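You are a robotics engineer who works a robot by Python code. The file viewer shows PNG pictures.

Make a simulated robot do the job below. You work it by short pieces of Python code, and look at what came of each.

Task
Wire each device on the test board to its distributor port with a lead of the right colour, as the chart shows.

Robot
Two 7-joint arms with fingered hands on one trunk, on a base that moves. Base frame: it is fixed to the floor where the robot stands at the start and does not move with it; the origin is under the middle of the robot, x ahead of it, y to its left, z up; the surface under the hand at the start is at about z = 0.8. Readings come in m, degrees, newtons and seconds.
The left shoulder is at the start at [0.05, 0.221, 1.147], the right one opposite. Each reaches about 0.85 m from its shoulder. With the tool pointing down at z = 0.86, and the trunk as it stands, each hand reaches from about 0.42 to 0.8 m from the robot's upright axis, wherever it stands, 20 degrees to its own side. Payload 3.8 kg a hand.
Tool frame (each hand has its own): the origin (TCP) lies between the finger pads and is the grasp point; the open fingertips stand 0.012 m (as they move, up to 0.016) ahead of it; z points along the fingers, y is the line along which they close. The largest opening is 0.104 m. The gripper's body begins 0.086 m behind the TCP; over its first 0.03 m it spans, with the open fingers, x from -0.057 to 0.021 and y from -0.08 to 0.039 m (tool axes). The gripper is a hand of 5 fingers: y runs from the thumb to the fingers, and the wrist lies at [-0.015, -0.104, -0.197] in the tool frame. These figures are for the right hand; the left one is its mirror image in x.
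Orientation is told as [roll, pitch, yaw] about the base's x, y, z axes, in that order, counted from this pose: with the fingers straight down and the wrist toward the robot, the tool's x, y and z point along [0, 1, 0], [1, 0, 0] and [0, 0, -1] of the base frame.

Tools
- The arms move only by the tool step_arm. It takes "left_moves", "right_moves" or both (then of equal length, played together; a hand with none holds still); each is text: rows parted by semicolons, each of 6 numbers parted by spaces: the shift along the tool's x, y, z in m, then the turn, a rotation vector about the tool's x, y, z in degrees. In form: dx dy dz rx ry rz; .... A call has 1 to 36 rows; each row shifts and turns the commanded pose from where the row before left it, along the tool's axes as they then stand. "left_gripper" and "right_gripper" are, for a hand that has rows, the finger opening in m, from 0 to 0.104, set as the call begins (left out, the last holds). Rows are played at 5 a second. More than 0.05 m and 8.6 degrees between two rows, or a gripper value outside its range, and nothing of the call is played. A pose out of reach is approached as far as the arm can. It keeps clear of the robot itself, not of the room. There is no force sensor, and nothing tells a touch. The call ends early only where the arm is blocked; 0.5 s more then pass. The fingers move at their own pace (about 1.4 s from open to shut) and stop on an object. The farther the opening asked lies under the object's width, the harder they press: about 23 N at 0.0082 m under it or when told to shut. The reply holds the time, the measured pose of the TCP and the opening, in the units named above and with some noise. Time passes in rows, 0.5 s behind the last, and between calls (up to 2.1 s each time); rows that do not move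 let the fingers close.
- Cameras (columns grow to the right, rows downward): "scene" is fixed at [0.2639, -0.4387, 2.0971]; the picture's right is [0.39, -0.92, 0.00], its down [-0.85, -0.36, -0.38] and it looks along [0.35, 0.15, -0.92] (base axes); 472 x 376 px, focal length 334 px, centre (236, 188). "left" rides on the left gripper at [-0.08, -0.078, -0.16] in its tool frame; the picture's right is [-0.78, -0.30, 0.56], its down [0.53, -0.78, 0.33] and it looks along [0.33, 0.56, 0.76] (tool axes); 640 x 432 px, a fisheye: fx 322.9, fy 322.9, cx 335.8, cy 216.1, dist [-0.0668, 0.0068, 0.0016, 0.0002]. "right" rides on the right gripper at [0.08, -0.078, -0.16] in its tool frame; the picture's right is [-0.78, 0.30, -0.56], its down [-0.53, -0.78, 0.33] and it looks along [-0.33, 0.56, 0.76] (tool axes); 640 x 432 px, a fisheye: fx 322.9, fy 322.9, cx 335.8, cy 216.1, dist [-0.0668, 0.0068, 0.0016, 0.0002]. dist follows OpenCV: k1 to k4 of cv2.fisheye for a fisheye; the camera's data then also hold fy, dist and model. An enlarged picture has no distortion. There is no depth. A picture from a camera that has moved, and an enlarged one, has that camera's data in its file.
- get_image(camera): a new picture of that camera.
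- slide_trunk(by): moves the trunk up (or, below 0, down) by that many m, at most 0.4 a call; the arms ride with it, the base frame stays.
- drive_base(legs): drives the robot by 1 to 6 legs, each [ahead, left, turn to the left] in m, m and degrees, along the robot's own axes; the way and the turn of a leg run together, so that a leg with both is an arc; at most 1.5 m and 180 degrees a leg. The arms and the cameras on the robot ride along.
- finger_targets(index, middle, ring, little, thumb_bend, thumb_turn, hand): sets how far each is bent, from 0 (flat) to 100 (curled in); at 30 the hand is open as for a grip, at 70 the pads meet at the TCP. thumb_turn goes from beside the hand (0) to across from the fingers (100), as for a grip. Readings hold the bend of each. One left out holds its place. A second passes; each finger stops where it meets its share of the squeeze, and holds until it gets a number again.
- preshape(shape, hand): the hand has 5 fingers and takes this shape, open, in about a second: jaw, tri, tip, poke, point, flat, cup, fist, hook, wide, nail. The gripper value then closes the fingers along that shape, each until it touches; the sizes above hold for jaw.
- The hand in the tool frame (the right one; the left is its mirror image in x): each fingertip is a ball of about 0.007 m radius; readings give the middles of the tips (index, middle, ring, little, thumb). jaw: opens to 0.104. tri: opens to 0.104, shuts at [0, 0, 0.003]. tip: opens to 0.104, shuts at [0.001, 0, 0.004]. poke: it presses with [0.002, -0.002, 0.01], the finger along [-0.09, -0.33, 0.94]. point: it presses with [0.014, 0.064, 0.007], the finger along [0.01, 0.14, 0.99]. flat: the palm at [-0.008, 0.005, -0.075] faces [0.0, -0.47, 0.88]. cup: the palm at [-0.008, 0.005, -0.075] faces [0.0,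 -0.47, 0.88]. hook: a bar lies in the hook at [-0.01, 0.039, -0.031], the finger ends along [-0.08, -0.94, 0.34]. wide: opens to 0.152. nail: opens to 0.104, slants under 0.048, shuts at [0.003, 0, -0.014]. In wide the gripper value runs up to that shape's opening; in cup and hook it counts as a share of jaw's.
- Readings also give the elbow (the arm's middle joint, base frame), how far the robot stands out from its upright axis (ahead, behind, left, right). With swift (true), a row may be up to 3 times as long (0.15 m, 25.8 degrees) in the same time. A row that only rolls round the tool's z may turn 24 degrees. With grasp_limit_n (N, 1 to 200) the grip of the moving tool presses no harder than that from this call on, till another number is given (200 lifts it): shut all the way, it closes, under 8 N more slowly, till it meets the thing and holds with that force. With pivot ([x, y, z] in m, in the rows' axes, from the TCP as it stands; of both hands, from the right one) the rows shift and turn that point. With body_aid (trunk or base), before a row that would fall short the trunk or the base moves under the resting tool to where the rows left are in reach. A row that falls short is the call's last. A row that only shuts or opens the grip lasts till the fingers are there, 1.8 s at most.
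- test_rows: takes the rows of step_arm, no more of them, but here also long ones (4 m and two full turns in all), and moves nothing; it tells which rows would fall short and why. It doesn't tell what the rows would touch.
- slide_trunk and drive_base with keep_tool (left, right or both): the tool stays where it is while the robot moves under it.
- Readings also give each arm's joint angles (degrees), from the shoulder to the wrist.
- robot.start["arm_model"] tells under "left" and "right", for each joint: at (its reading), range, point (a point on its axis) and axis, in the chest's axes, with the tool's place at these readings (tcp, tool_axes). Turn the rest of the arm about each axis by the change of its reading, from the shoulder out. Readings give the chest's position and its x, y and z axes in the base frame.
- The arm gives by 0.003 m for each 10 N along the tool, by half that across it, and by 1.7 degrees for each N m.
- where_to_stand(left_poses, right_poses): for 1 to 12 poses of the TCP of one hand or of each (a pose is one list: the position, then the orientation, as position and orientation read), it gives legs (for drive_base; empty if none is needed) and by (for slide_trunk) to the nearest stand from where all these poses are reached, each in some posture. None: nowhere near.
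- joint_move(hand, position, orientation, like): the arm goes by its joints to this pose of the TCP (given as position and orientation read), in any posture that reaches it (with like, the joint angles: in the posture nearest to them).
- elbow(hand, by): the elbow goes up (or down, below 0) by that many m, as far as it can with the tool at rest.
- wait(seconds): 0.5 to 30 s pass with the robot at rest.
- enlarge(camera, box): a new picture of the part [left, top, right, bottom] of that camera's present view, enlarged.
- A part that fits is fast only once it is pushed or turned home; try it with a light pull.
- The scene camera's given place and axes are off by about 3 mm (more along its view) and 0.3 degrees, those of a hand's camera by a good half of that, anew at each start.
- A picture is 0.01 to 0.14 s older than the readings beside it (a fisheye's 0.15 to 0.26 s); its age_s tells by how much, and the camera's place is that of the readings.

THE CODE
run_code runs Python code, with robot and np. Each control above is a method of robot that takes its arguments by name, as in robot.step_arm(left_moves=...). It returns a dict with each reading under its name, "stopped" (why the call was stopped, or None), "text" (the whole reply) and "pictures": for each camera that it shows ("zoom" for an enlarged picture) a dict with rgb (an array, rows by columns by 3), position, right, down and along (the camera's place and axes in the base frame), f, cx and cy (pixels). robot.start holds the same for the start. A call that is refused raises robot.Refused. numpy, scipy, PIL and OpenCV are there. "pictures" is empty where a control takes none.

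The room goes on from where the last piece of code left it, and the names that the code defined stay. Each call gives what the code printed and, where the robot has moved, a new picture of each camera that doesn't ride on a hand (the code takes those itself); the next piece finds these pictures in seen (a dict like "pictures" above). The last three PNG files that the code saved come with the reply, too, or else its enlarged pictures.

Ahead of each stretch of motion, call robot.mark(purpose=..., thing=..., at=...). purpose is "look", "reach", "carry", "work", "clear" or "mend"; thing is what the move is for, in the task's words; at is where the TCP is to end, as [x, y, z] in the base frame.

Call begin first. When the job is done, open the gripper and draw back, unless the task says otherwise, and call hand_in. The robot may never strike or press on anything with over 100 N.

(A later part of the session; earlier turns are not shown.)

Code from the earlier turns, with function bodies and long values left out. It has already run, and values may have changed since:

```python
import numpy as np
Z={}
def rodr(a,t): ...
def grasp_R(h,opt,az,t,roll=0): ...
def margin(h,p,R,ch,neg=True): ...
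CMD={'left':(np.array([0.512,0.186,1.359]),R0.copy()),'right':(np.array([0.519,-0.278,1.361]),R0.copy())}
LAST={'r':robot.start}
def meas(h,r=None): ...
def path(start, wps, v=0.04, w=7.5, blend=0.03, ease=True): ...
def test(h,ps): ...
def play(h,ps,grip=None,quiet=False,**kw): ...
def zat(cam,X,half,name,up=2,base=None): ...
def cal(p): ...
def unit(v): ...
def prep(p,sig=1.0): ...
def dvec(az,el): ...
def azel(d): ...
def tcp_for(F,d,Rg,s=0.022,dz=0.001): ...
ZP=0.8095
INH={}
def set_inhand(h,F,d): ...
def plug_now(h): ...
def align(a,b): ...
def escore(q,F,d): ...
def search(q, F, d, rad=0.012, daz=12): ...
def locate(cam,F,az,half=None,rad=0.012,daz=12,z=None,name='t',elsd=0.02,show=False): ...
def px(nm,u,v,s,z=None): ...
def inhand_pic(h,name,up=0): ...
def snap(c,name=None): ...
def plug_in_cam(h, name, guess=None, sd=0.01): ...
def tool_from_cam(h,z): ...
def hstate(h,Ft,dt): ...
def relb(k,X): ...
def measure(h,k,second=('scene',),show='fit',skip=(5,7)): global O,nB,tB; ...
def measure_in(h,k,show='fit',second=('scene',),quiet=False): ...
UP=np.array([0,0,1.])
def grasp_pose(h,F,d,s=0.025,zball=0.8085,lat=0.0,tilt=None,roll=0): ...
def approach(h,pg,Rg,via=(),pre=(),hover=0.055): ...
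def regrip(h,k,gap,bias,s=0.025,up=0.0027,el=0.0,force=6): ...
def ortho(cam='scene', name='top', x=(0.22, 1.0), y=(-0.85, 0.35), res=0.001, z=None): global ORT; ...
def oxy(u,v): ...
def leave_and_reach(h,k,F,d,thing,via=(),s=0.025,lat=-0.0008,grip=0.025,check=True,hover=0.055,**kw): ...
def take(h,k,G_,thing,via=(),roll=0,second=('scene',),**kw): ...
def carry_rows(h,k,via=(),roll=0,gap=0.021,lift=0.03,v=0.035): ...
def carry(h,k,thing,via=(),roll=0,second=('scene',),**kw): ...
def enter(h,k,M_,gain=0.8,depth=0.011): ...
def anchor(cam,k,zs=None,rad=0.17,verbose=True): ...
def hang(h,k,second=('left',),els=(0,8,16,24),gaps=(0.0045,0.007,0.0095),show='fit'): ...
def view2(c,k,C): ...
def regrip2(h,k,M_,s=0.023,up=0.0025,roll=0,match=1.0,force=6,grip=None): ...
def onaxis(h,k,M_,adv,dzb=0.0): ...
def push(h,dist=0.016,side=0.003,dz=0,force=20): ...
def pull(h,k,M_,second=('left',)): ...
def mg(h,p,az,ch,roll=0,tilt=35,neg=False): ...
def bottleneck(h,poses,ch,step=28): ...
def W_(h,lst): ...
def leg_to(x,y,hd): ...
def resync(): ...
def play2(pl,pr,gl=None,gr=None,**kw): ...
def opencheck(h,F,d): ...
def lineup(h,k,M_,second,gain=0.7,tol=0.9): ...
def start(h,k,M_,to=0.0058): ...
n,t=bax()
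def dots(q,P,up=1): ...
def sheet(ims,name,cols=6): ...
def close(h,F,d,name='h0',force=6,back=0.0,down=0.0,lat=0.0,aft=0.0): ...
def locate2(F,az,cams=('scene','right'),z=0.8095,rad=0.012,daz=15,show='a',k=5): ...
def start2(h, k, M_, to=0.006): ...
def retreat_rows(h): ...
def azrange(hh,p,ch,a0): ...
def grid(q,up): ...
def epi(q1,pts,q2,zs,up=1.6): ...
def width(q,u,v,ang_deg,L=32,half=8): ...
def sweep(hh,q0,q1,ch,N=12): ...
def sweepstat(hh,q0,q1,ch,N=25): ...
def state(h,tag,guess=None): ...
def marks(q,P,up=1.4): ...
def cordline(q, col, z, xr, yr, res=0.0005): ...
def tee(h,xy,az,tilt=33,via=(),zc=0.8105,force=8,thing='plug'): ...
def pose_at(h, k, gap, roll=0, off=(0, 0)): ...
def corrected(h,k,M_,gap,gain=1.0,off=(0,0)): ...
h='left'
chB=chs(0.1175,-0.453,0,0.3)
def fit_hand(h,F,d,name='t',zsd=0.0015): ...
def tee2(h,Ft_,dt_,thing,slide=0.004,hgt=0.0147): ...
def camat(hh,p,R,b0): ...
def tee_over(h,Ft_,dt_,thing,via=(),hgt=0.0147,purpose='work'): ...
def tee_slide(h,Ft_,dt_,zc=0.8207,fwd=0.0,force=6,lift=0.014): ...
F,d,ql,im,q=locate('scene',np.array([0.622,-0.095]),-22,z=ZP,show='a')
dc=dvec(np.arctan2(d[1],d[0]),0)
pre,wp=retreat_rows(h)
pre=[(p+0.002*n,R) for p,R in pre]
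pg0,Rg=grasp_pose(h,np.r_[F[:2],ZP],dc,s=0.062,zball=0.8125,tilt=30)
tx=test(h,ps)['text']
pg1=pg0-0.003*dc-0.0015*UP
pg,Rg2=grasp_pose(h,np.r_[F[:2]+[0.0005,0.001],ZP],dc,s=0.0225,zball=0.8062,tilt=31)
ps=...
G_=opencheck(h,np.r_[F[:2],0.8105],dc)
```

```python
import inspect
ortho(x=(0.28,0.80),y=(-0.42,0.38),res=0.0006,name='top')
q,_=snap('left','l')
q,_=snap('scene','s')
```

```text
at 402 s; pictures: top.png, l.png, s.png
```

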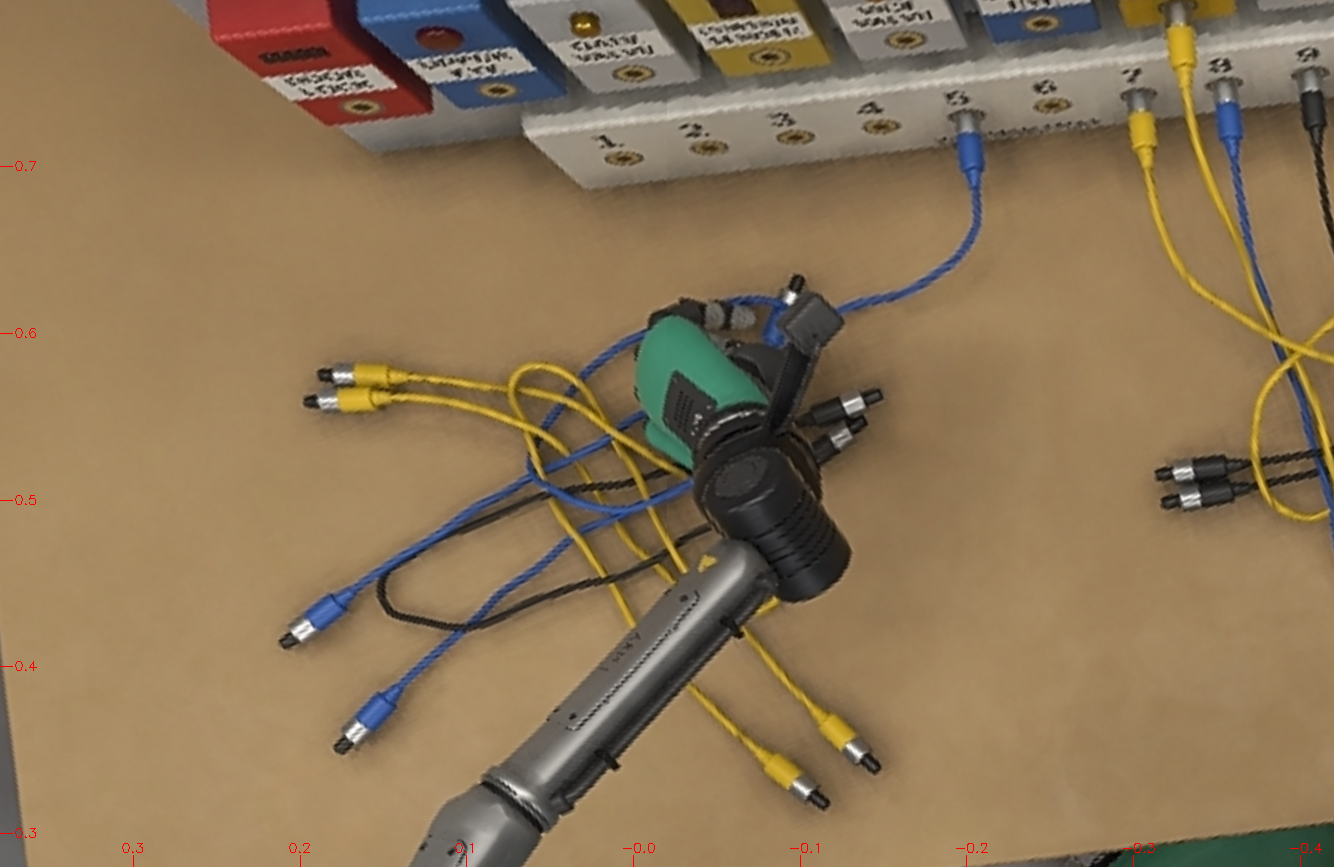

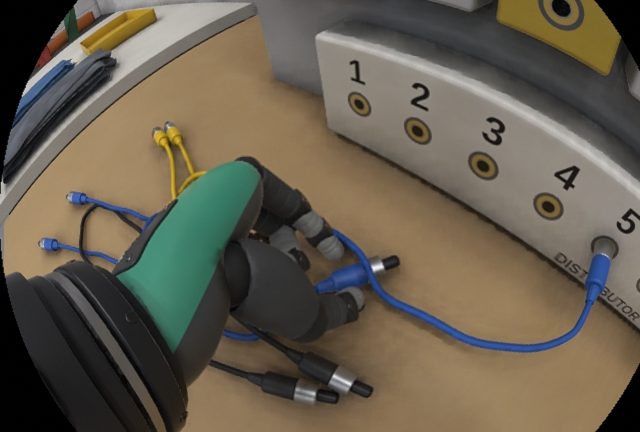

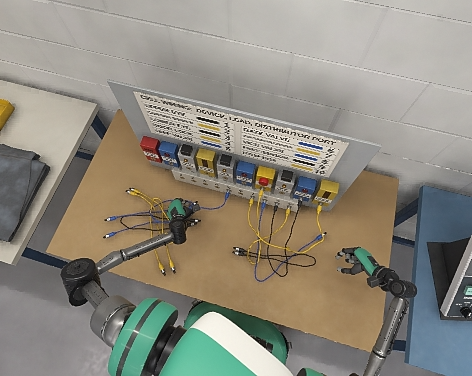

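```python
h='left';F,d=G_;d=unit(np.r_[d[:2],0])
p0,Ra=CMD[h];p0=p0-0.003*Ra[:,1]
robot.mark(purpose='reach',thing='free plug of the blue lead from port 5',at=p0.tolist())
r=play(h,[(p0,Ra)]*5,grip=0.0,grasp_limit_n=5,quiet=True);p,R=meas(h);INH[h]=(R.T@(F-p),R.T@d);print(r[h+'_opening'],r[h+'_fingertips'][0],r[h+'_fingertips'][4])
robot.mark(purpose='carry',thing='blue plug, drawn out from under its cord',at=(p0-0.03*d+0.004*UP).tolist())
r=play(h,[(p0+0.002*UP-0.003*d,Ra),(p0+0.003*UP-0.012*d,Ra),(p0+0.004*UP-0.022*d,Ra),(p0+0.004*UP-0.03*d,Ra)])
im=state(h,'back');q,_=snap('left','l');sheet([im],'g')
```

```text
0.0065 [-0.0006, 0.01, 0.0053] [-0.0012, -0.0136, 0.0028]
left t 404.7 pos [ 0.5703 -0.0748  0.8145] err mm [-1.6  1.1  1.3] rot [ 0.3  0.1 -0.1] open 0.0071 q [14.5, 72.0, -48.5, 112.7, 4.7, -60.7, 140.0] 
back s 21.9 up 1.2 lat -3.6 | pitch 0.5 yaw -0.9 | F(d,u,y) [23.8 -1.4 -4. ] ql 0.55 z 0.8145 cmd 0.8132 [-0.0009  0.0096  0.0037] [-0.0002 -0.0148  0.0045]
at 405 s; pictures: scene, l.png, g.png
```

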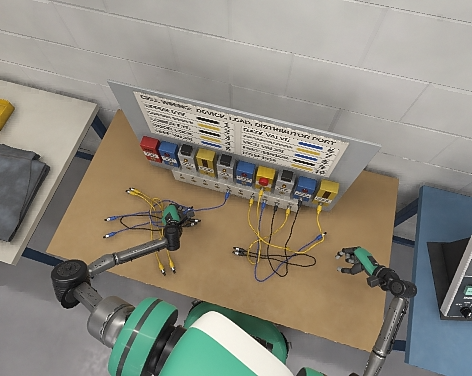

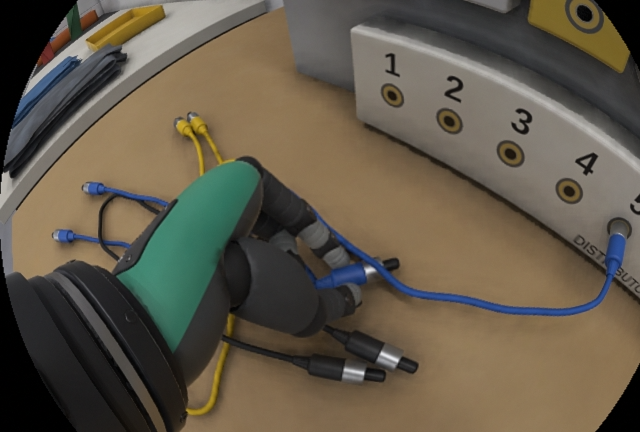

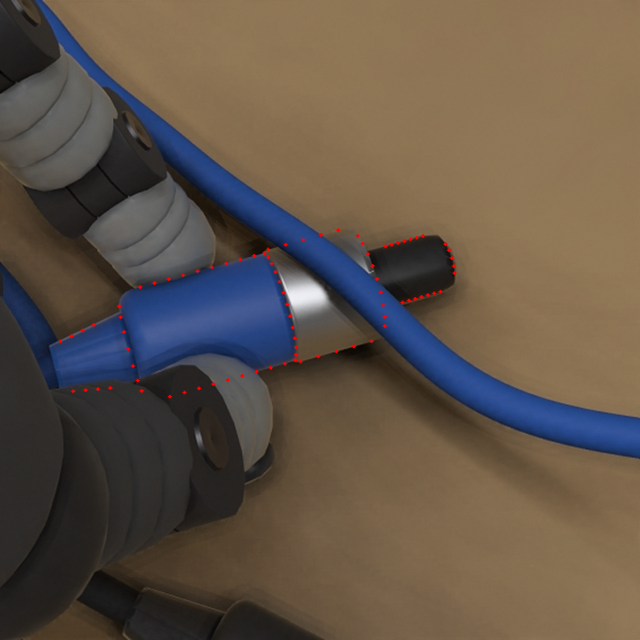

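```python
p0,Ra=CMD[h]
robot.mark(purpose='carry',thing='blue plug, drawn out from under its cord',at=(p0-0.03*d).tolist())
r=play(h,[(p0-0.010*d+0.001*UP,Ra),(p0-0.022*d+0.002*UP,Ra),(p0-0.03*d+0.002*UP,Ra)])
im=state(h,'back');q,_=snap('left','l');sheet([im],'g')
```

```text
left t 405.7 pos [ 0.5437 -0.0635  0.8163] err mm [-0.4  1.2  1.1] rot [ 0.3  0.1 -0.1] open 0.0071 q [10.2, 78.2, -48.5, 116.8, 2.9, -59.1, 146.0] 
back s 22.0 up 1.8 lat -3.8 | pitch 0.6 yaw -0.9 | F(d,u,y) [23.9 -0.8 -4.2] ql 0.57 z 0.8163 cmd 0.8152 [-0.0009  0.0096  0.0037] [-0.0002 -0.0148  0.0045]
at 406 s; pictures: scene, l.png, g.png
```

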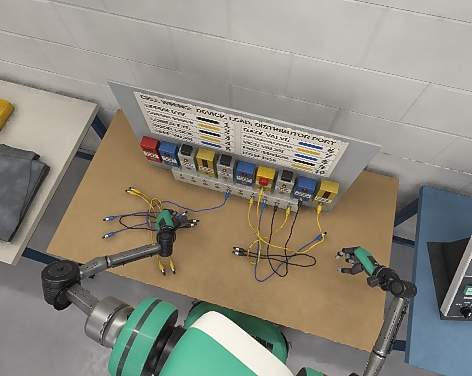

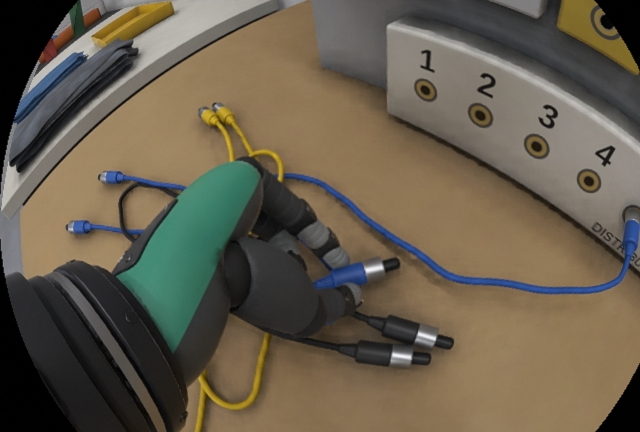

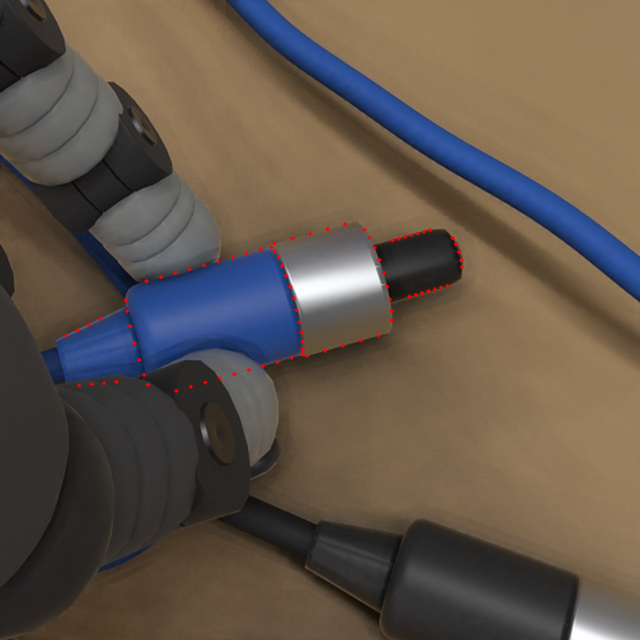

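```python
Fa,da,ima=fit_hand(h,np.array([0.558,-0.125,0.8095]),dvec(np.radians(-72),0),zsd=0.0005)
Fb,db,imb=fit_hand(h,np.array([0.540,-0.118,0.8095]),dvec(np.radians(-58),0),zsd=0.0005)
sheet([ima,imb],'a',2)
```

```text
fit [ 0.5557 -0.1318  0.8101] [-62.8  -1.9] ql 0.85
fit [ 0.5467 -0.1241  0.8093] [-61.9   3.2] ql 0.38
at 406 s; pictures: a.png
```

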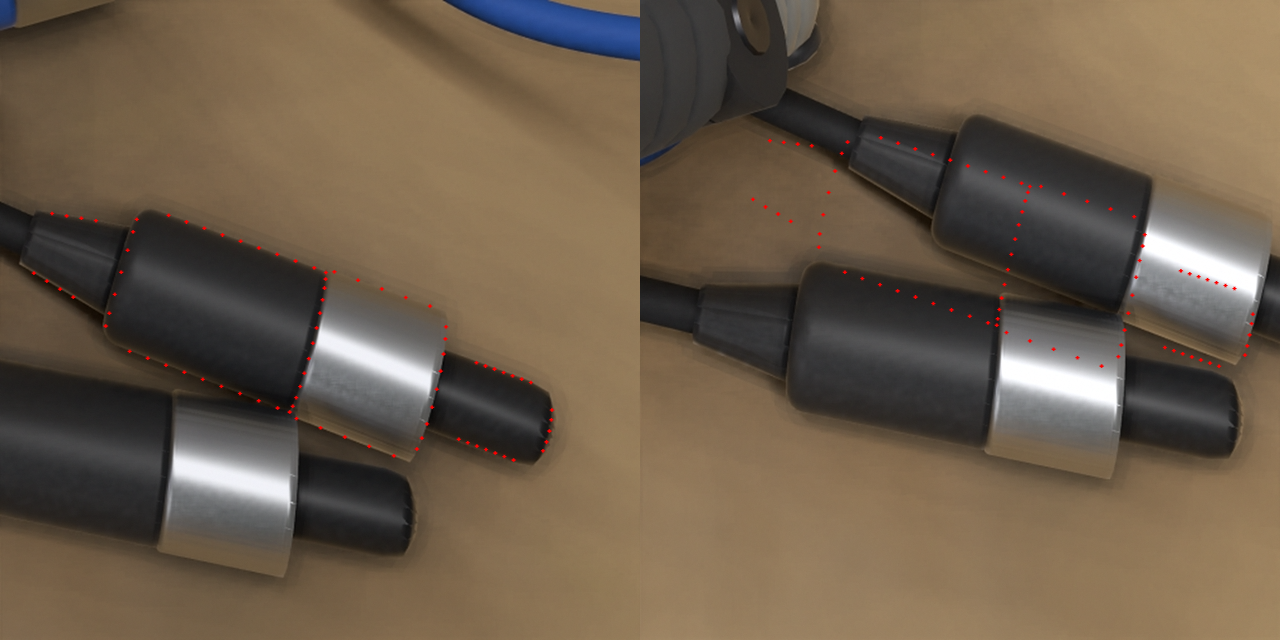

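```python
ortho(cam='left',x=(0.50,0.68),y=(-0.22,0.06),res=0.0003,name='a',z=0.8045)
ortho(x=(0.40,0.70),y=(-0.25,0.25),res=0.0004,name='top',z=0.8045)
```

```text
at 406 s; pictures: a.png, top.png
```

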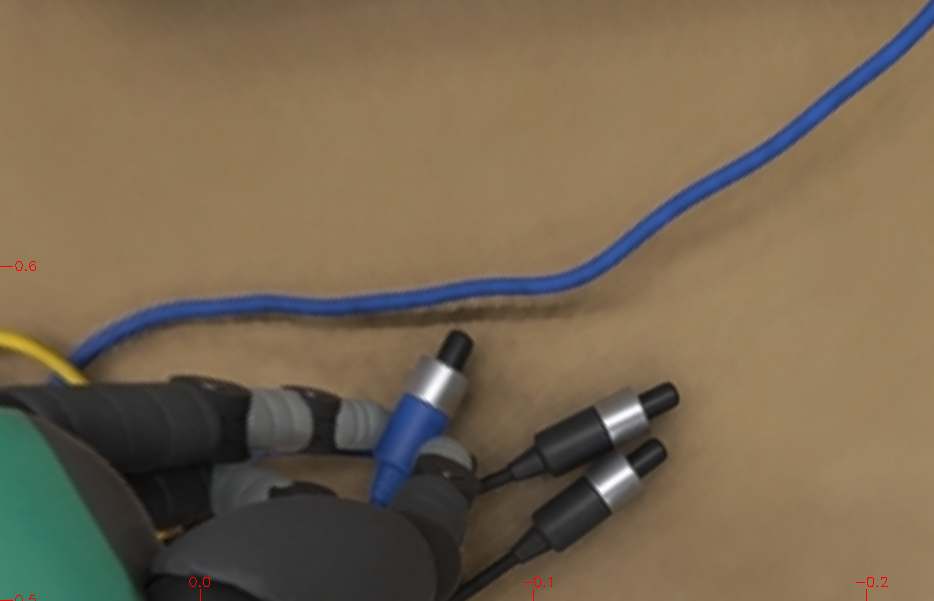

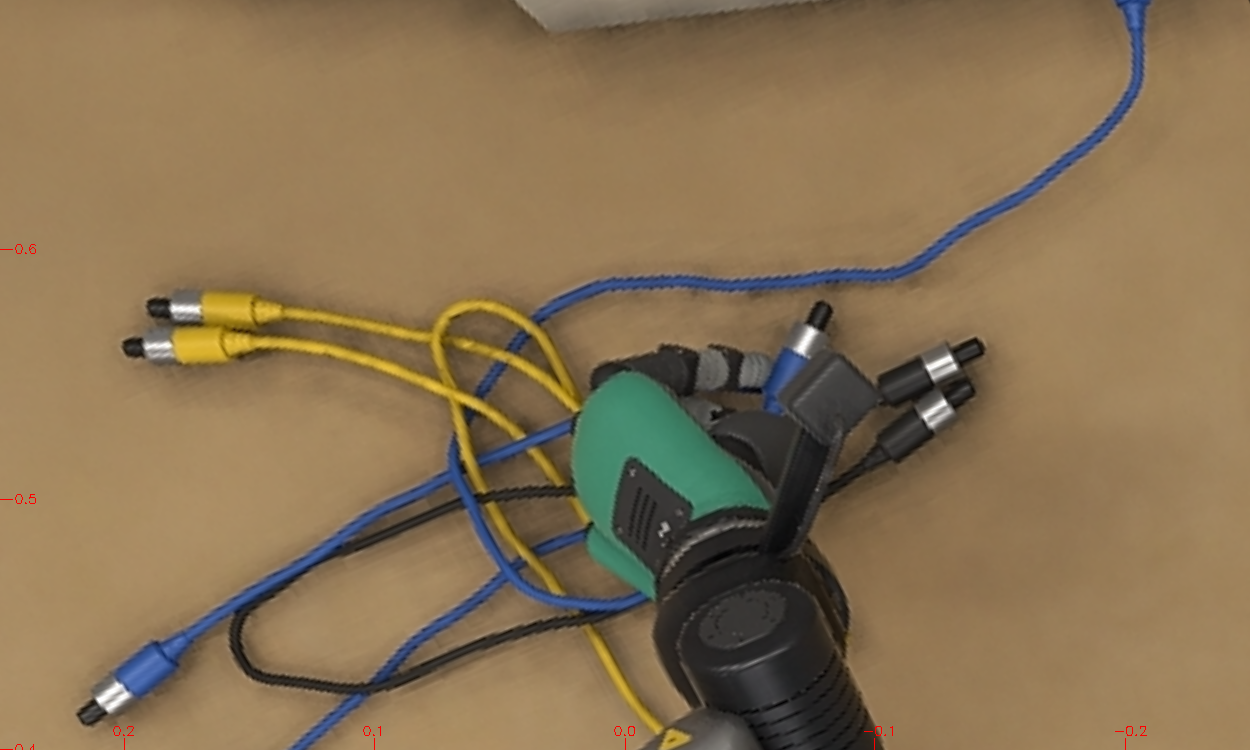

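```python
q=cal(zat('left',np.array([0.589,-0.04,0.8045]),70,'t',0));print(cordline(q,'b',0.8045,(0.578,0.61),(-0.058,-0.028)))
p0,Ra=CMD[h]
tee(h,(0.5892,-0.043),-62,via=[(p0+0.012*UP,Ra)],thing='blue plug')
```

```text
(array([ 0.5887, -0.0435]), array([-0.059 ,  0.9983]), np.float64(0.0014329720602383183))
on cord s 21.9 up 0.6 lat -3.6 | pitch -0.6 yaw -0.2 | F(d,u,y) [23.9 -2.5 -3.6] ql 0.55 z 0.8165 cmd 0.8155 [-0.0009  0.0096  0.0037] [-0.0002 -0.0148  0.0045]
slid s 21.9 up 1.1 lat -3.6 | pitch -1.2 yaw 0.1 | F(d,u,y) [23.9 -2.2 -3.6] ql 0.46 z 0.8134 cmd 0.8105 [-0.001   0.0101  0.0045] [-0.0006 -0.0147  0.0044]
at 409 s; pictures: scene, g.png
```

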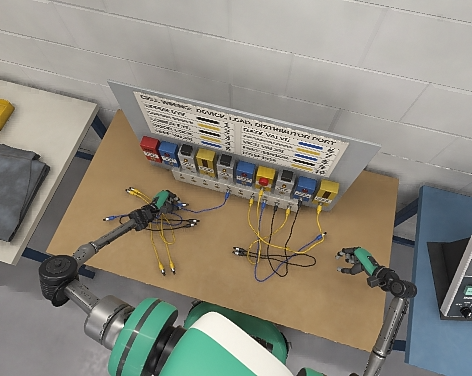

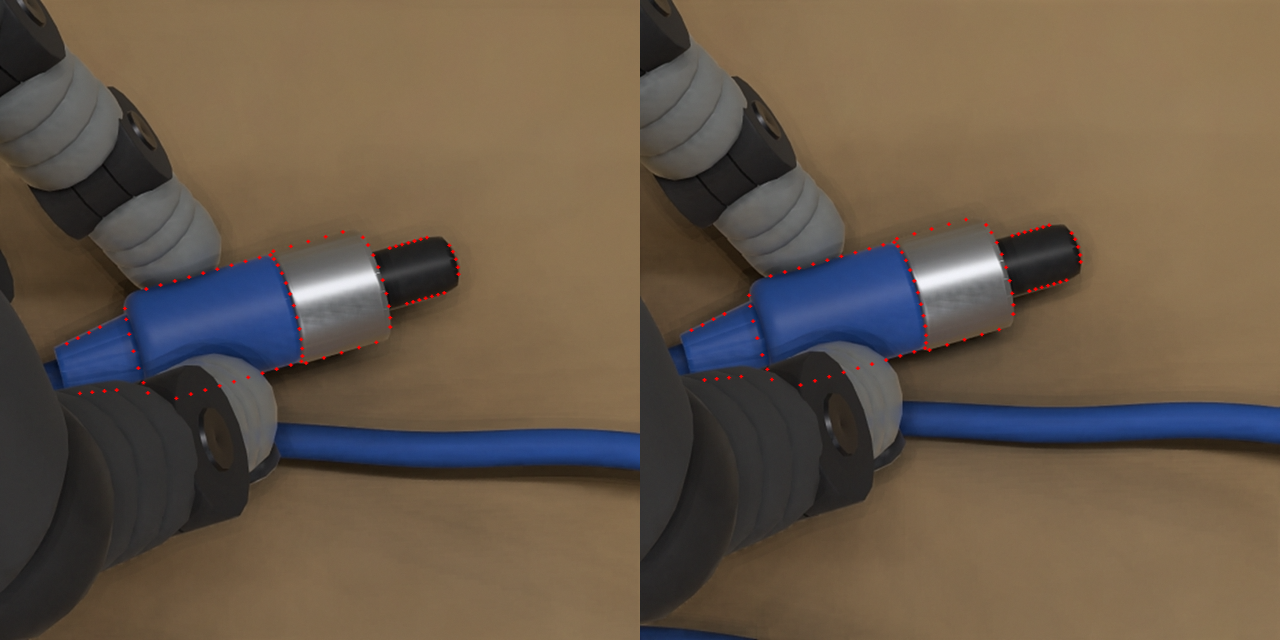

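```python
p,R=tool_from_cam(h,Z['h0']);Ft,dt=INH[h];print('tcp',p,'cmd',CMD[h][0],'meas',meas(h)[0]);Fw=p+R@Ft;dw=R@dt;print('ring',Fw,azel(dw),'G',Fw-0.022*dw)
f=np.array(LAST['r'][h+'_fingertips']);print([np.round(p+R@x,4) for x in f])
ortho(cam='left',x=(0.54,0.64),y=(-0.12,0.02),res=0.00015,name='a',z=0.8045)
q=cal(zat('left',np.array([0.589,-0.06,0.8045]),70,'t',0));print(cordline(q,'b',0.8045,(0.57,0.597),(-0.09,-0.07)))
ortho(x=(0.45,0.70),y=(-0.22,0.15),res=0.0004,name='top',z=0.8045)
```

```text
tcp [ 0.5929 -0.038   0.8137] cmd [ 0.5917 -0.0395  0.8105] meas [ 0.5902 -0.0393  0.8134]
ring [ 0.6009 -0.0607  0.8107] [-62.   -3.2] G [ 0.5906 -0.0413  0.8119]
[array([ 0.6034, -0.0361,  0.8106]), array([ 0.5724, -0.0084,  0.852 ]), array([0.5625, 0.0063, 0.8501]), array([0.5548, 0.0172, 0.8487]), array([ 0.5813, -0.0474,  0.8103])]
(array([ 0.5858, -0.0803]), array([ 0.221 , -0.9753]), np.float64(0.0013428457813156542))
at 409 s; pictures: a.png, top.png
```

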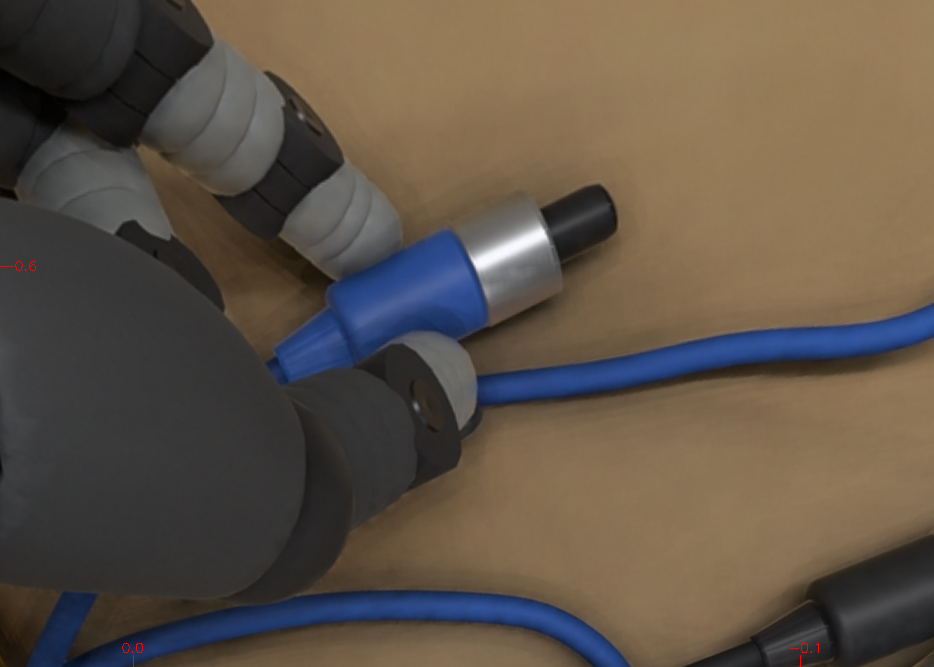

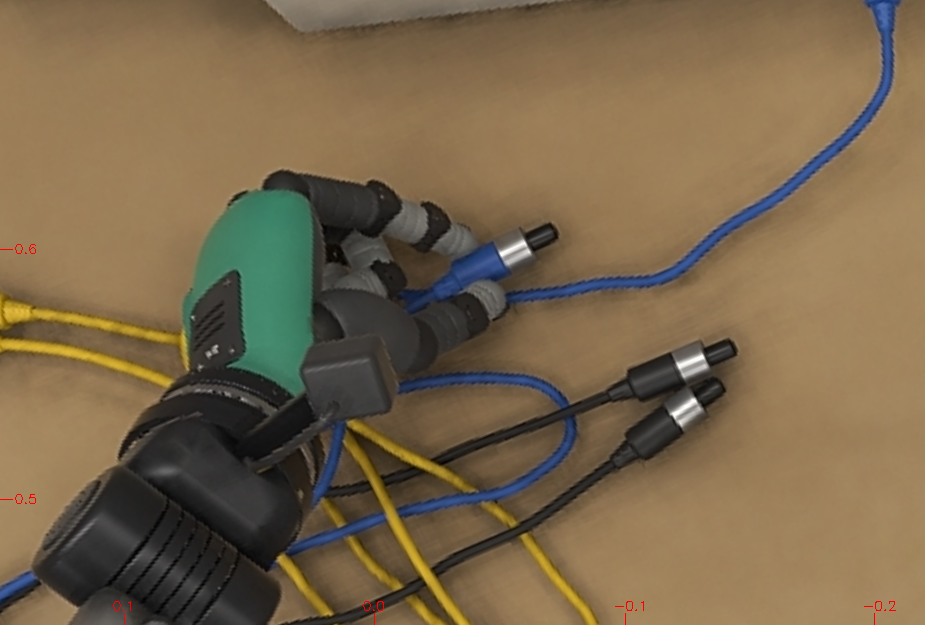

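```python
p0,Ra=CMD[h];Rg=rodr([0,0,1],np.radians(-10))@Ra;c=np.array([0,0,0.0035]);Ft,dt=INH[h];Gt=Ft-((Ft-c)@dt)*dt
G0=p0+Ra@Gt;G1=G0+[-0.0085,-0.002,0];p1=G1-Rg@Gt;p1[2]=0.8205
robot.mark(purpose='mend',thing='blue plug, rested on a cord to grip it deeper',at=p1.tolist())
play(h,[(np.r_[p0[:2],0.815],Ra),(np.r_[p0[:2],0.8205],Ra),(0.5*(np.r_[p0[:2],0.8205]+p1),rodr([0,0,1],np.radians(-5))@Ra),(p1,Rg),(p1,Rg)],grasp_limit_n=4,quiet=True)
im=state(h,'over');p,R=tool_from_cam(h,Z['h0']);Ft,dt=INH[h];Fw=p+R@Ft;dw=R@dt;print('ring',Fw,azel(dw),'G',Fw-0.022*dw)
ortho(cam='left',x=(0.54,0.64),y=(-0.12,0.02),res=0.00015,name='a',z=0.8045)
ortho(x=(0.52,0.66),y=(-0.14,0.04),res=0.0002,name='top',z=0.8045)
```

```text
over s 22.8 up -2.2 lat -2.5 | pitch -1.0 yaw 0.2 | F(d,u,y) [24.8 -5.4 -2.4] ql 0.57 z 0.8218 cmd 0.8205 [-0.001   0.0101  0.0045] [-0.0004 -0.0138  0.0039]
ring [ 0.589  -0.0667  0.8148] [-71.8  -3.3] G [ 0.5821 -0.0458  0.8161]
at 412 s; pictures: scene, a.png, top.png
```

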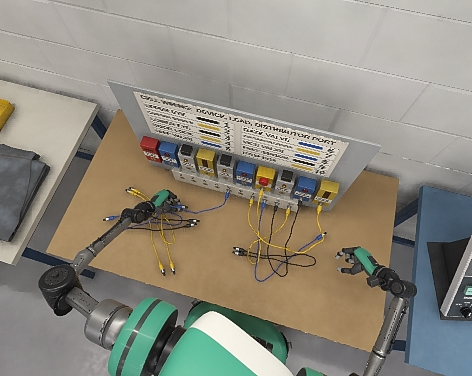

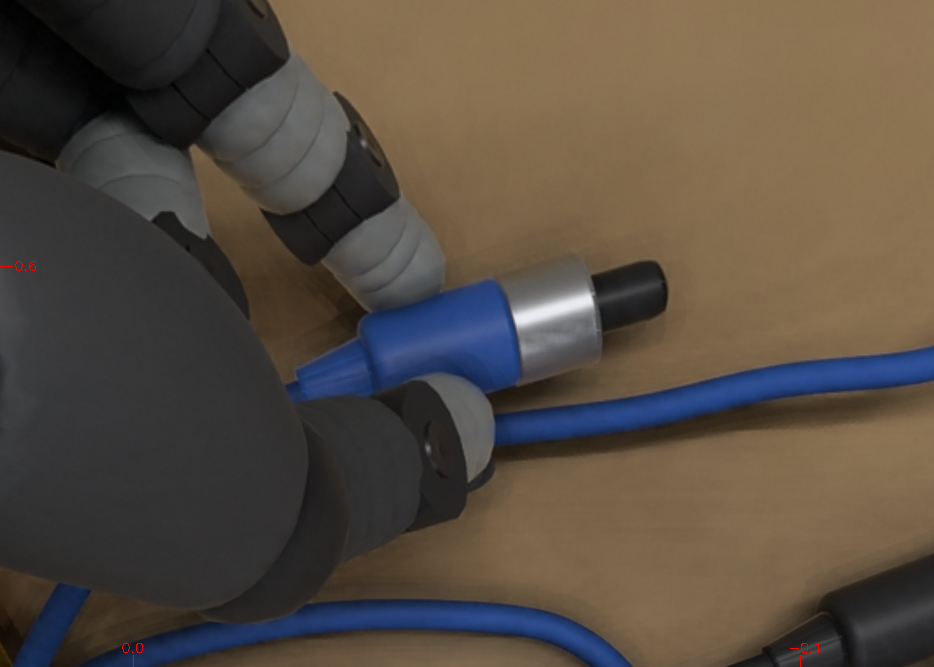

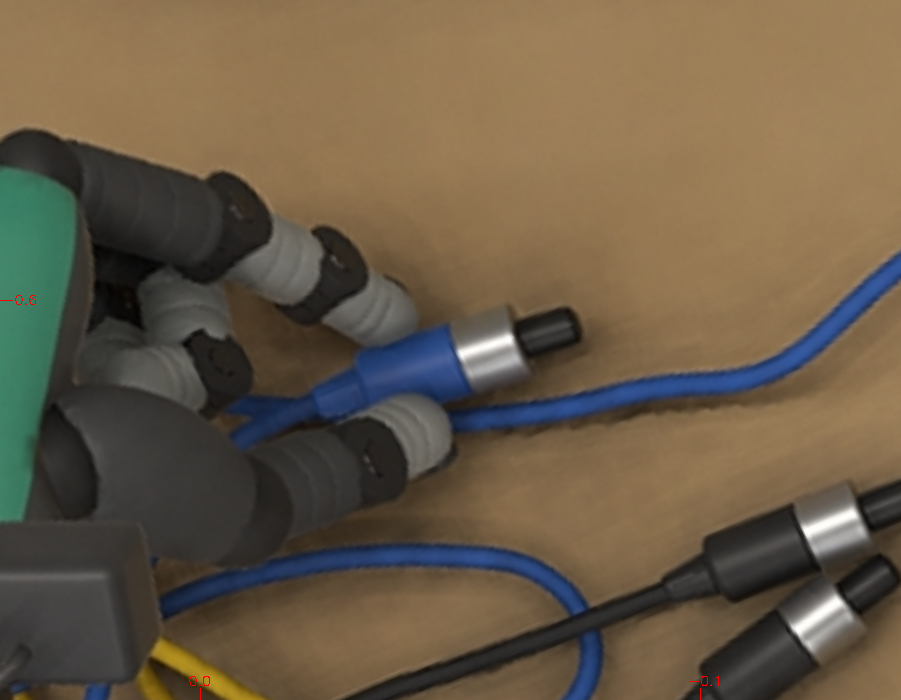

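```python
p0,Ra=CMD[h];p1=p0+[-0.0065,0,0]
robot.mark(purpose='mend',thing='blue plug, rested on a cord to grip it deeper',at=[p1[0],p1[1],0.8105])
play(h,[(p0+[-0.002,0,0.005],Ra),(p1+0.005*UP,Ra),(np.r_[p1[:2],0.818],Ra),(np.r_[p1[:2],0.814],Ra),(np.r_[p1[:2],0.8105],Ra),(np.r_[p1[:2],0.8105],Ra)],grasp_limit_n=1.5,quiet=True)
im=state(h,'slid');p,R=tool_from_cam(h,Z['h0']);Ft,dt=INH[h];Fw=p+R@Ft;dw=R@dt;print('ring',Fw,azel(dw),'G',Fw-0.022*dw);sheet([im],'g')
ortho(x=(0.52,0.66),y=(-0.14,0.04),res=0.0002,name='top',z=0.8045)
```

```text
slid s 22.5 up 0.5 lat -4.4 | pitch 1.0 yaw -2.2 | F(d,u,y) [24.4 -2.  -5.3] ql 0.51 z 0.8136 cmd 0.8105 [-0.0019  0.0093  0.0046] [-0.0004 -0.0152  0.0046]
ring [ 0.5797 -0.0651  0.8107] [-74.   -1.3] G [ 0.5736 -0.0439  0.8112]
at 413 s; pictures: scene, g.png, top.png
```

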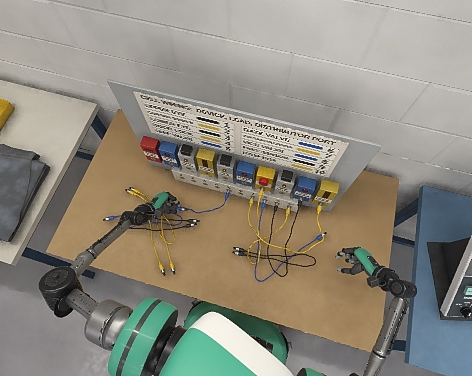

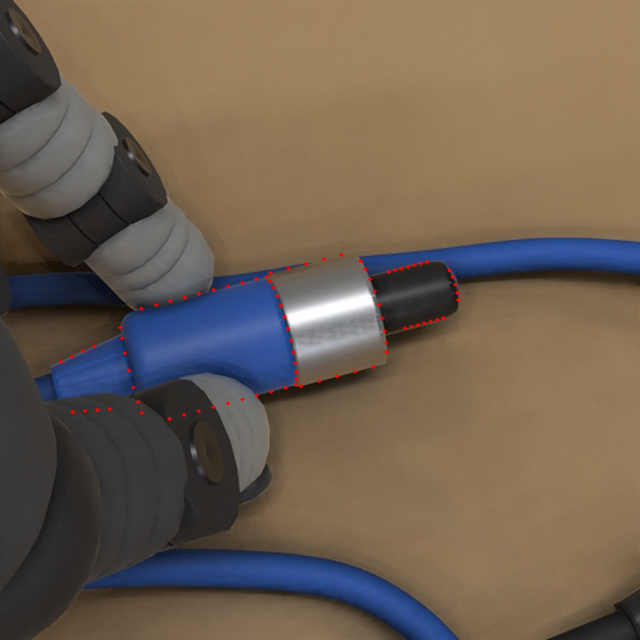

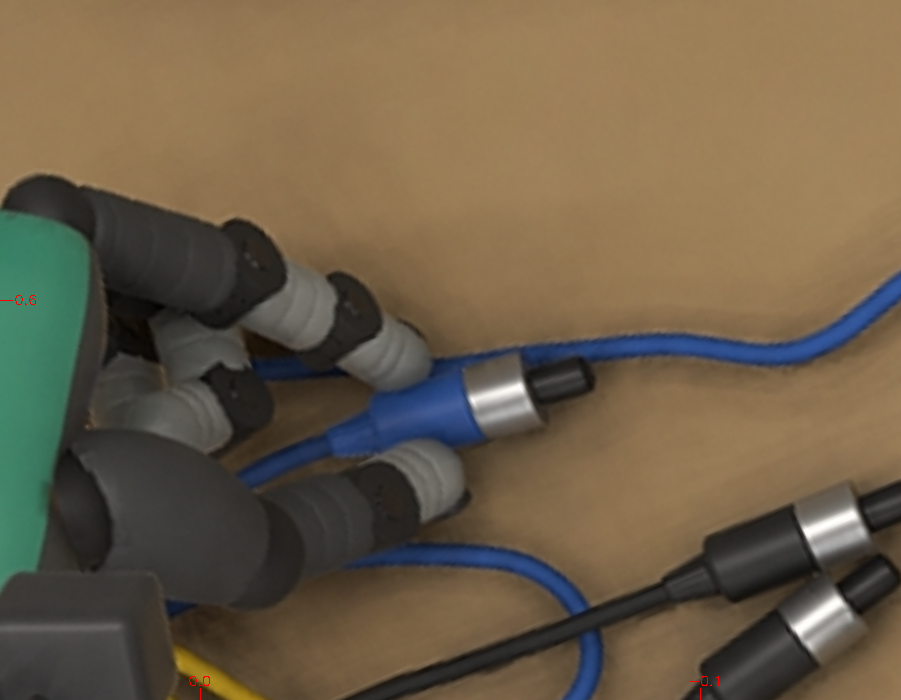

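```python
p0,Ra=CMD[h];Rg=grasp_R(h,'B',-63,31,0);Ft,dt=INH[h];Gt=Ft-((Ft-c)@dt)*dt
p1=np.array([0.5675,-0.085,0])-Rg@Gt;p1[2]=0.8092
robot.mark(purpose='mend',thing='blue plug, toward the black plug to rest on',at=p1.tolist())
ps=[(p0+0.004*UP,Ra)]+path((p0+0.004*UP,Ra),[(np.r_[p1[:2],0.8135],Rg)],v=0.02,w=6,ease=False)+[(p1,Rg),(p1,Rg)]
play(h,ps,grasp_limit_n=1.5,quiet=True)
im=state(h,'seated');p,R=tool_from_cam(h,Z['h0']);Ft,dt=INH[h];Fw=p+R@Ft;dw=R@dt;print('ring',Fw,azel(dw),'G',Fw-0.022*dw)
Fa,da,ima=fit_hand(h,Fa,da,zsd=0.0005);sheet([im,ima],'g',2);q,_=snap('left','l')
```

```text
seated s 22.6 up 0.9 lat -4.0 | pitch 2.7 yaw -2.4 | F(d,u,y) [24.3 -0.9 -5. ] ql 0.55 z 0.8133 cmd 0.8092 [-0.0011  0.01    0.0052] [-0.0004 -0.0152  0.0046]
ring [ 0.5773 -0.1044  0.8115] [-65.4  -1.4] G [ 0.5681 -0.0844  0.812 ]
fit [ 0.5558 -0.133   0.8095] [-68.4  -2.3] ql 0.82
at 415 s; pictures: scene, g.png, l.png
```

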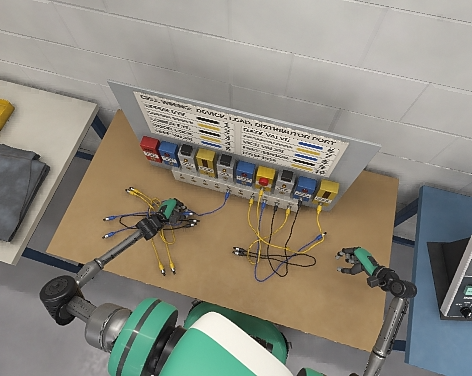

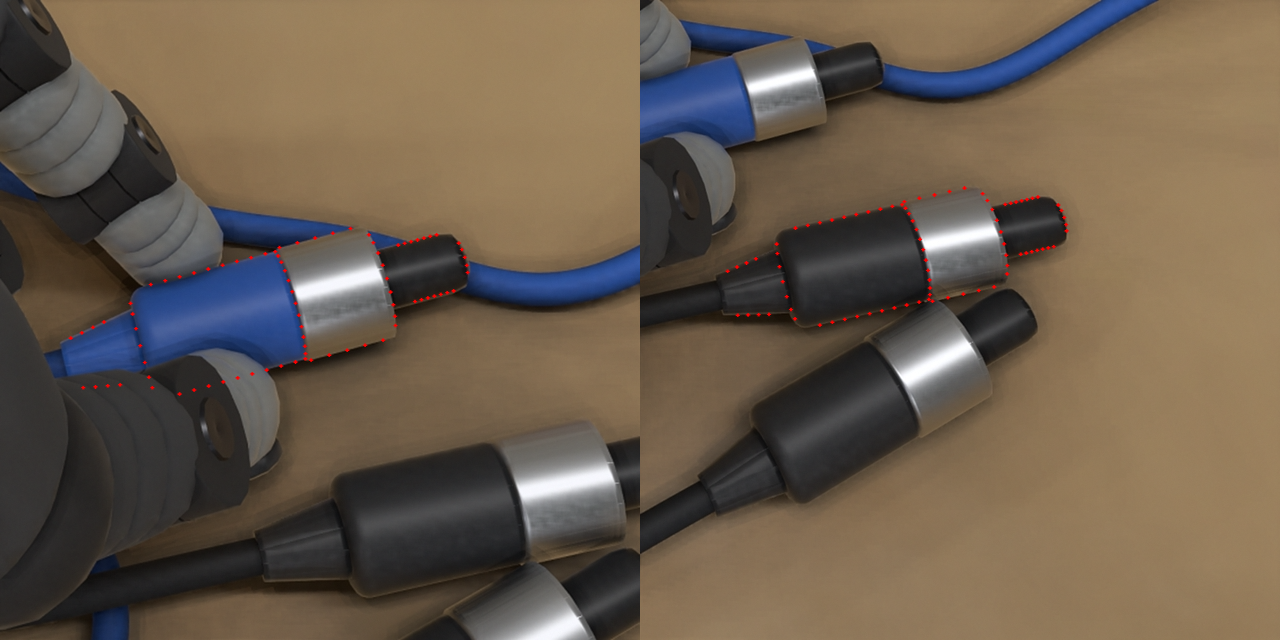

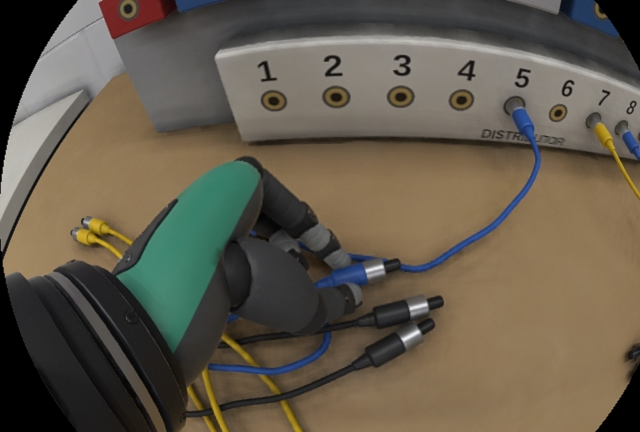

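```python
dn=unit(np.r_[da[:2],0]);Fk=Fa+0.0190*dn
robot.mark(purpose='work',thing='blue plug, rested on another plug to grip it deeper',at=[0.555,-0.130,0.822])
play(h,[CMD[h]],grip=0.0,grasp_limit_n=4,quiet=True)
im=tee_slide(h,Fk,dn,zc=0.8205,force=6);sheet([im],'g');q,_=snap('left','l')
```

```text
z 0.8226
lifted s 21.3 up 6.2 lat -3.7 | pitch 1.5 yaw -6.7 | F(d,u,y) [22.6  3.9 -6.2] ql 0.58 z 0.8343 cmd 0.8345 [-0.0012  0.0089  0.0058] [ 0.0009 -0.0143  0.0033]
at 420 s; pictures: scene, g.png, l.png
```

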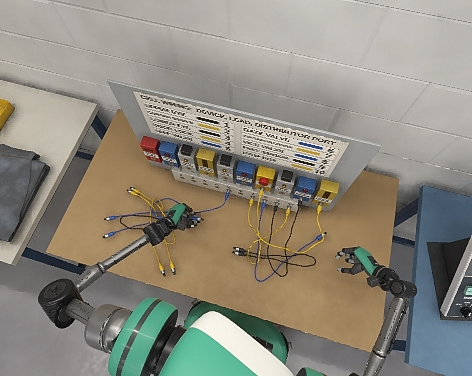

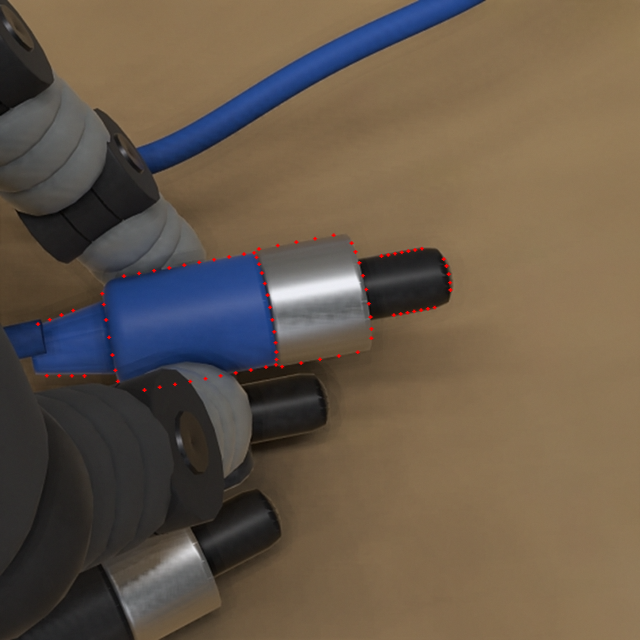

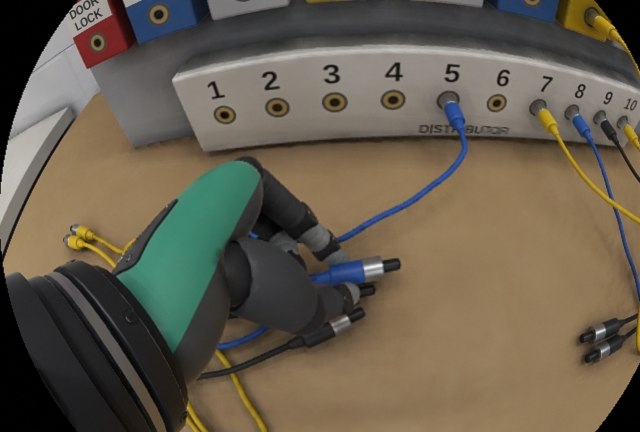

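```python
ortho(x=(0.28,0.80),y=(-0.42,0.38),res=0.0006,name='top')
print(LAST['r']['left_joints'] if 'left_joints' in LAST['r'] else LAST['r'].keys())
print(robot.start['arm_model']['left'])
```

```text
dict_keys(['stopped', 'text', 'clock', 'left_position', 'left_orientation', 'left_opening', 'left_shape', 'left_bend', 'left_fingertips', 'left_joint angles', 'left_elbow', 'right_position', 'right_orientation', 'right_opening', 'right_shape', 'right_bend', 'right_fingertips', 'right_joint angles', 'right_elbow', "left joints allow a turn about the tool's z of", 'trunk travel left (down, up)', 'robot x, y, heading', 'stands out', 'chest position', 'chest axes', 'pictures'])
{'at': [127.47, 29.66, -56.21, 69.56, 71.89, -115.17, 33.84], 'range': [[-66.0, 170.0], [-23.0, 147.0], [-147.0, 147.0], [2.0, 144.0], [-164.0, 164.0], [-115.0, 115.0], [-172.0, 172.0]], 'point': [[0.0396, 0.1521, 0.0002], [0.0396, 0.2211, 0.0002], [0.1, 0.2645, 0.0466], [0.2406, 0.3443, 0.1751], [0.2839, 0.3125, 0.27], [0.3351, 0.2002, 0.4558], [0.3741, 0.2002, 0.4169]], 'axis': [[0.0, -1.0, 0.0], [-0.6086, 0.0, 0.7935], [-0.6895, -0.4948, -0.5289], [0.7242, -0.4833, -0.4919], [-0.2294, 0.5039, -0.8327], [-0.393, -0.8307, -0.3944], [-0.7084, 0.0, 0.7058]], 'slides': [False, False, False, False, False, False, False], 'tcp': [0.4663, 0.1852, 0.2752], 'tool_axes': [[-0.0001, 1.0, 0.0], [0.99, 0.0001, 0.141], [0.141, 0.0, -0.99]]}
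at 420 s; pictures: top.png
```

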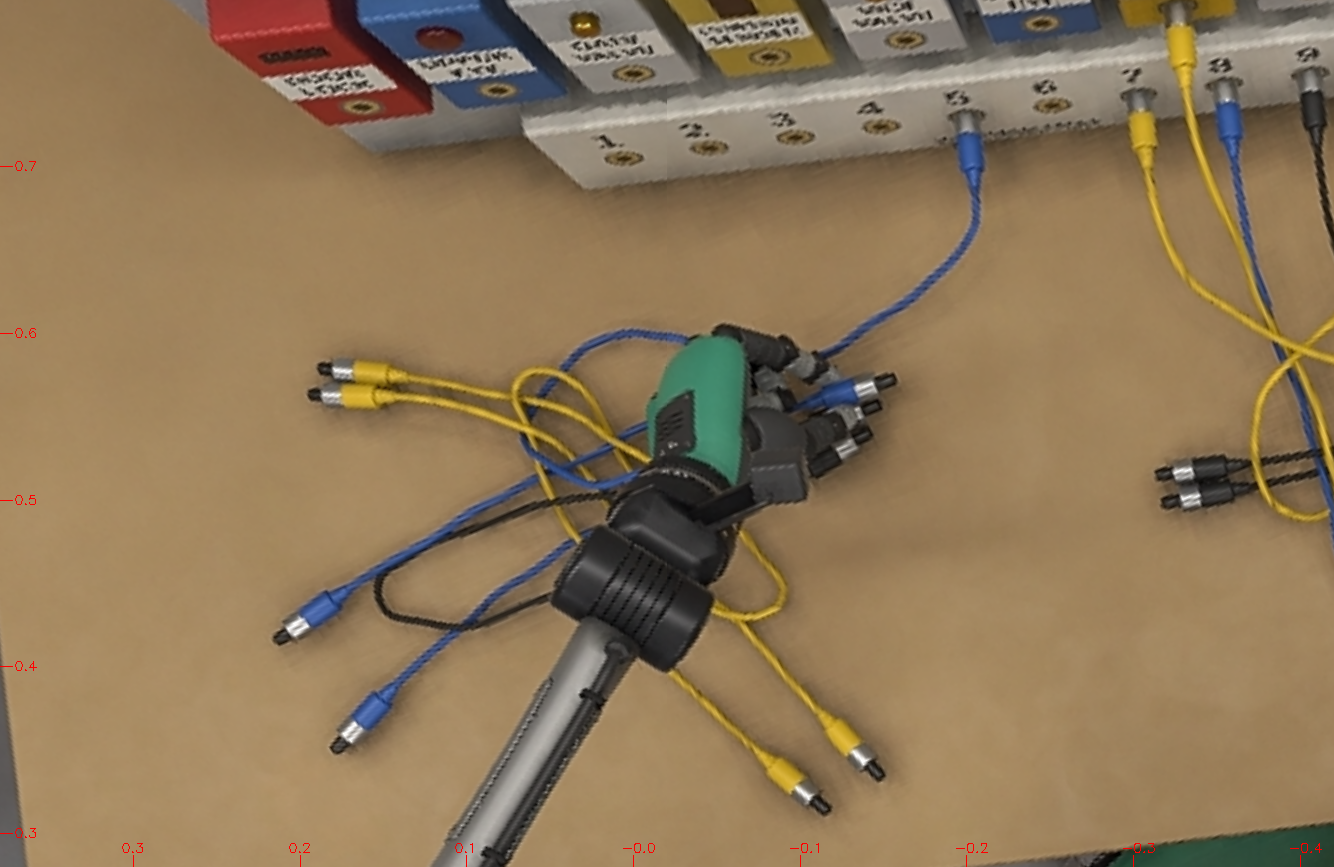

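```python
r=LAST['r'];print(r['left_joint angles'],r['left_elbow'],r['chest position'],r['chest axes'],r['trunk travel left (down, up)'])
def pitched(h,az,el,tilt=35):
    R=grasp_R(h,'B',az,tilt,0);return align(dvec(np.radians(az),0),dvec(np.radians(az),np.radians(el)))@R
for p in [(0.58,-0.16,1.05),(0.58,-0.2,1.2),(0.58,-0.22,1.33),(0.58,-0.33,1.3)]:
    print(p,[(az,el,int(margin(h,np.array(p),pitched(h,az,el),chB)[0])) for az in(-70,-40,-10) for el in(0,30,55)])
pe,Re=pose_at(h,'GRIP',0.021);print(pe,margin(h,pe,Re,chB))
```

```text
[-19.6, 68.6, -7.4, 112.3, 34.3, -26.2, 76.0] [0.1263, 0.0385, 1.119] [0.1077, -0.4521, 1.2352] [[0.9981, 0.0058, -0.0608], [-0.0058, 1.0, 0.0], [0.0608, 0.0004, 0.9981]] [-0.306, 0.151]
(0.58, -0.16, 1.05) [(-70, 0, 17), (-70, 30, 24), (-70, 55, 33), (-40, 0, 7), (-40, 30, 5), (-40, 55, 14), (-10, 0, 9), (-10, 30, 2), (-10, 55, 10)]
(0.58, -0.2, 1.2) [(-70, 0, 18), (-70, 30, 15), (-70, 55, 16), (-40, 0, 10), (-40, 30, -1), (-40, 55, -1), (-10, 0, 15), (-10, 30, -1), (-10, 55, -1)]
(0.58, -0.22, 1.33) [(-70, 0, 32), (-70, 30, 22), (-70, 55, 15), (-40, 0, 26), (-40, 30, 7), (-40, 55, -1), (-10, 0, 12), (-10, 30, 9), (-10, 55, -1)]
(0.58, -0.33, 1.3) [(-70, 0, 25), (-70, 30, 12), (-70, 55, 6), (-40, 0, 24), (-40, 30, 4), (-40, 55, -1), (-10, 0, 13), (-10, 30, 2), (-10, 55, 7)]
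[ 0.6944 -0.4138  0.9639] (np.float64(2.0321166480024146), array([  46.875 ,  -20.1395,  -32.0563,   60.4588,  -41.9886, -112.9679,  135.5238]))
at 420 s; pictures: none, as the robot has not moved
```

```python
p0,Ra=CMD[h]
W1=[(p0+0.04*UP,Ra),(np.array([0.585,-0.13,0.98]),pitched(h,-72,20)),(np.array([0.59,-0.16,1.12]),pitched(h,-72,35))]
ps=path(CMD[h],W1,v=0.03,w=6,blend=0.03);print(len(ps),test(h,ps+path(ps[-1],[(np.array([0.59,-0.22,1.33]),pitched(h,-72,35))]))['text'])
robot.mark(purpose='carry',thing='blue plug, lifted to free its cord from the yellow ends',at=ps[-1][0].tolist())
r=play(h,ps,grip=0.0,grasp_limit_n=7)
im=state(h,'up');q,_=snap('left','l');ortho(x=(0.28,0.80),y=(-0.42,0.38),res=0.0006,name='top');sheet([im],'g')
```

```text
11 every row is in reach
left fingertips at the last pose, as now bent (base frame): [[0.599, -0.224, 1.329], [0.569, -0.172, 1.341], [0.563, -0.161, 1.327], [0.559, -0.152, 1.319], [0.577, -0.228, 1.328]]
left t 422.6 pos [ 0.5887 -0.1593  1.1201] err mm [-1.3  0.7  0.1] rot [-0.1 -0.1 -0. ] open 0.0029 q [-35.0, 68.9, 38.1, 119.5, 113.9, -28.2, 36.5] 
up s 22.5 up 5.0 lat -3.0 | pitch 11.1 yaw -7.1 | F(d,u,y) [22.5  6.5 -5.8] ql 0.46 z 1.1201 cmd 1.1200 [-0.0012  0.0082  0.0055] [ 0.0015 -0.0148  0.0042]
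at 424 s; pictures: scene, l.png, top.png, g.png
```

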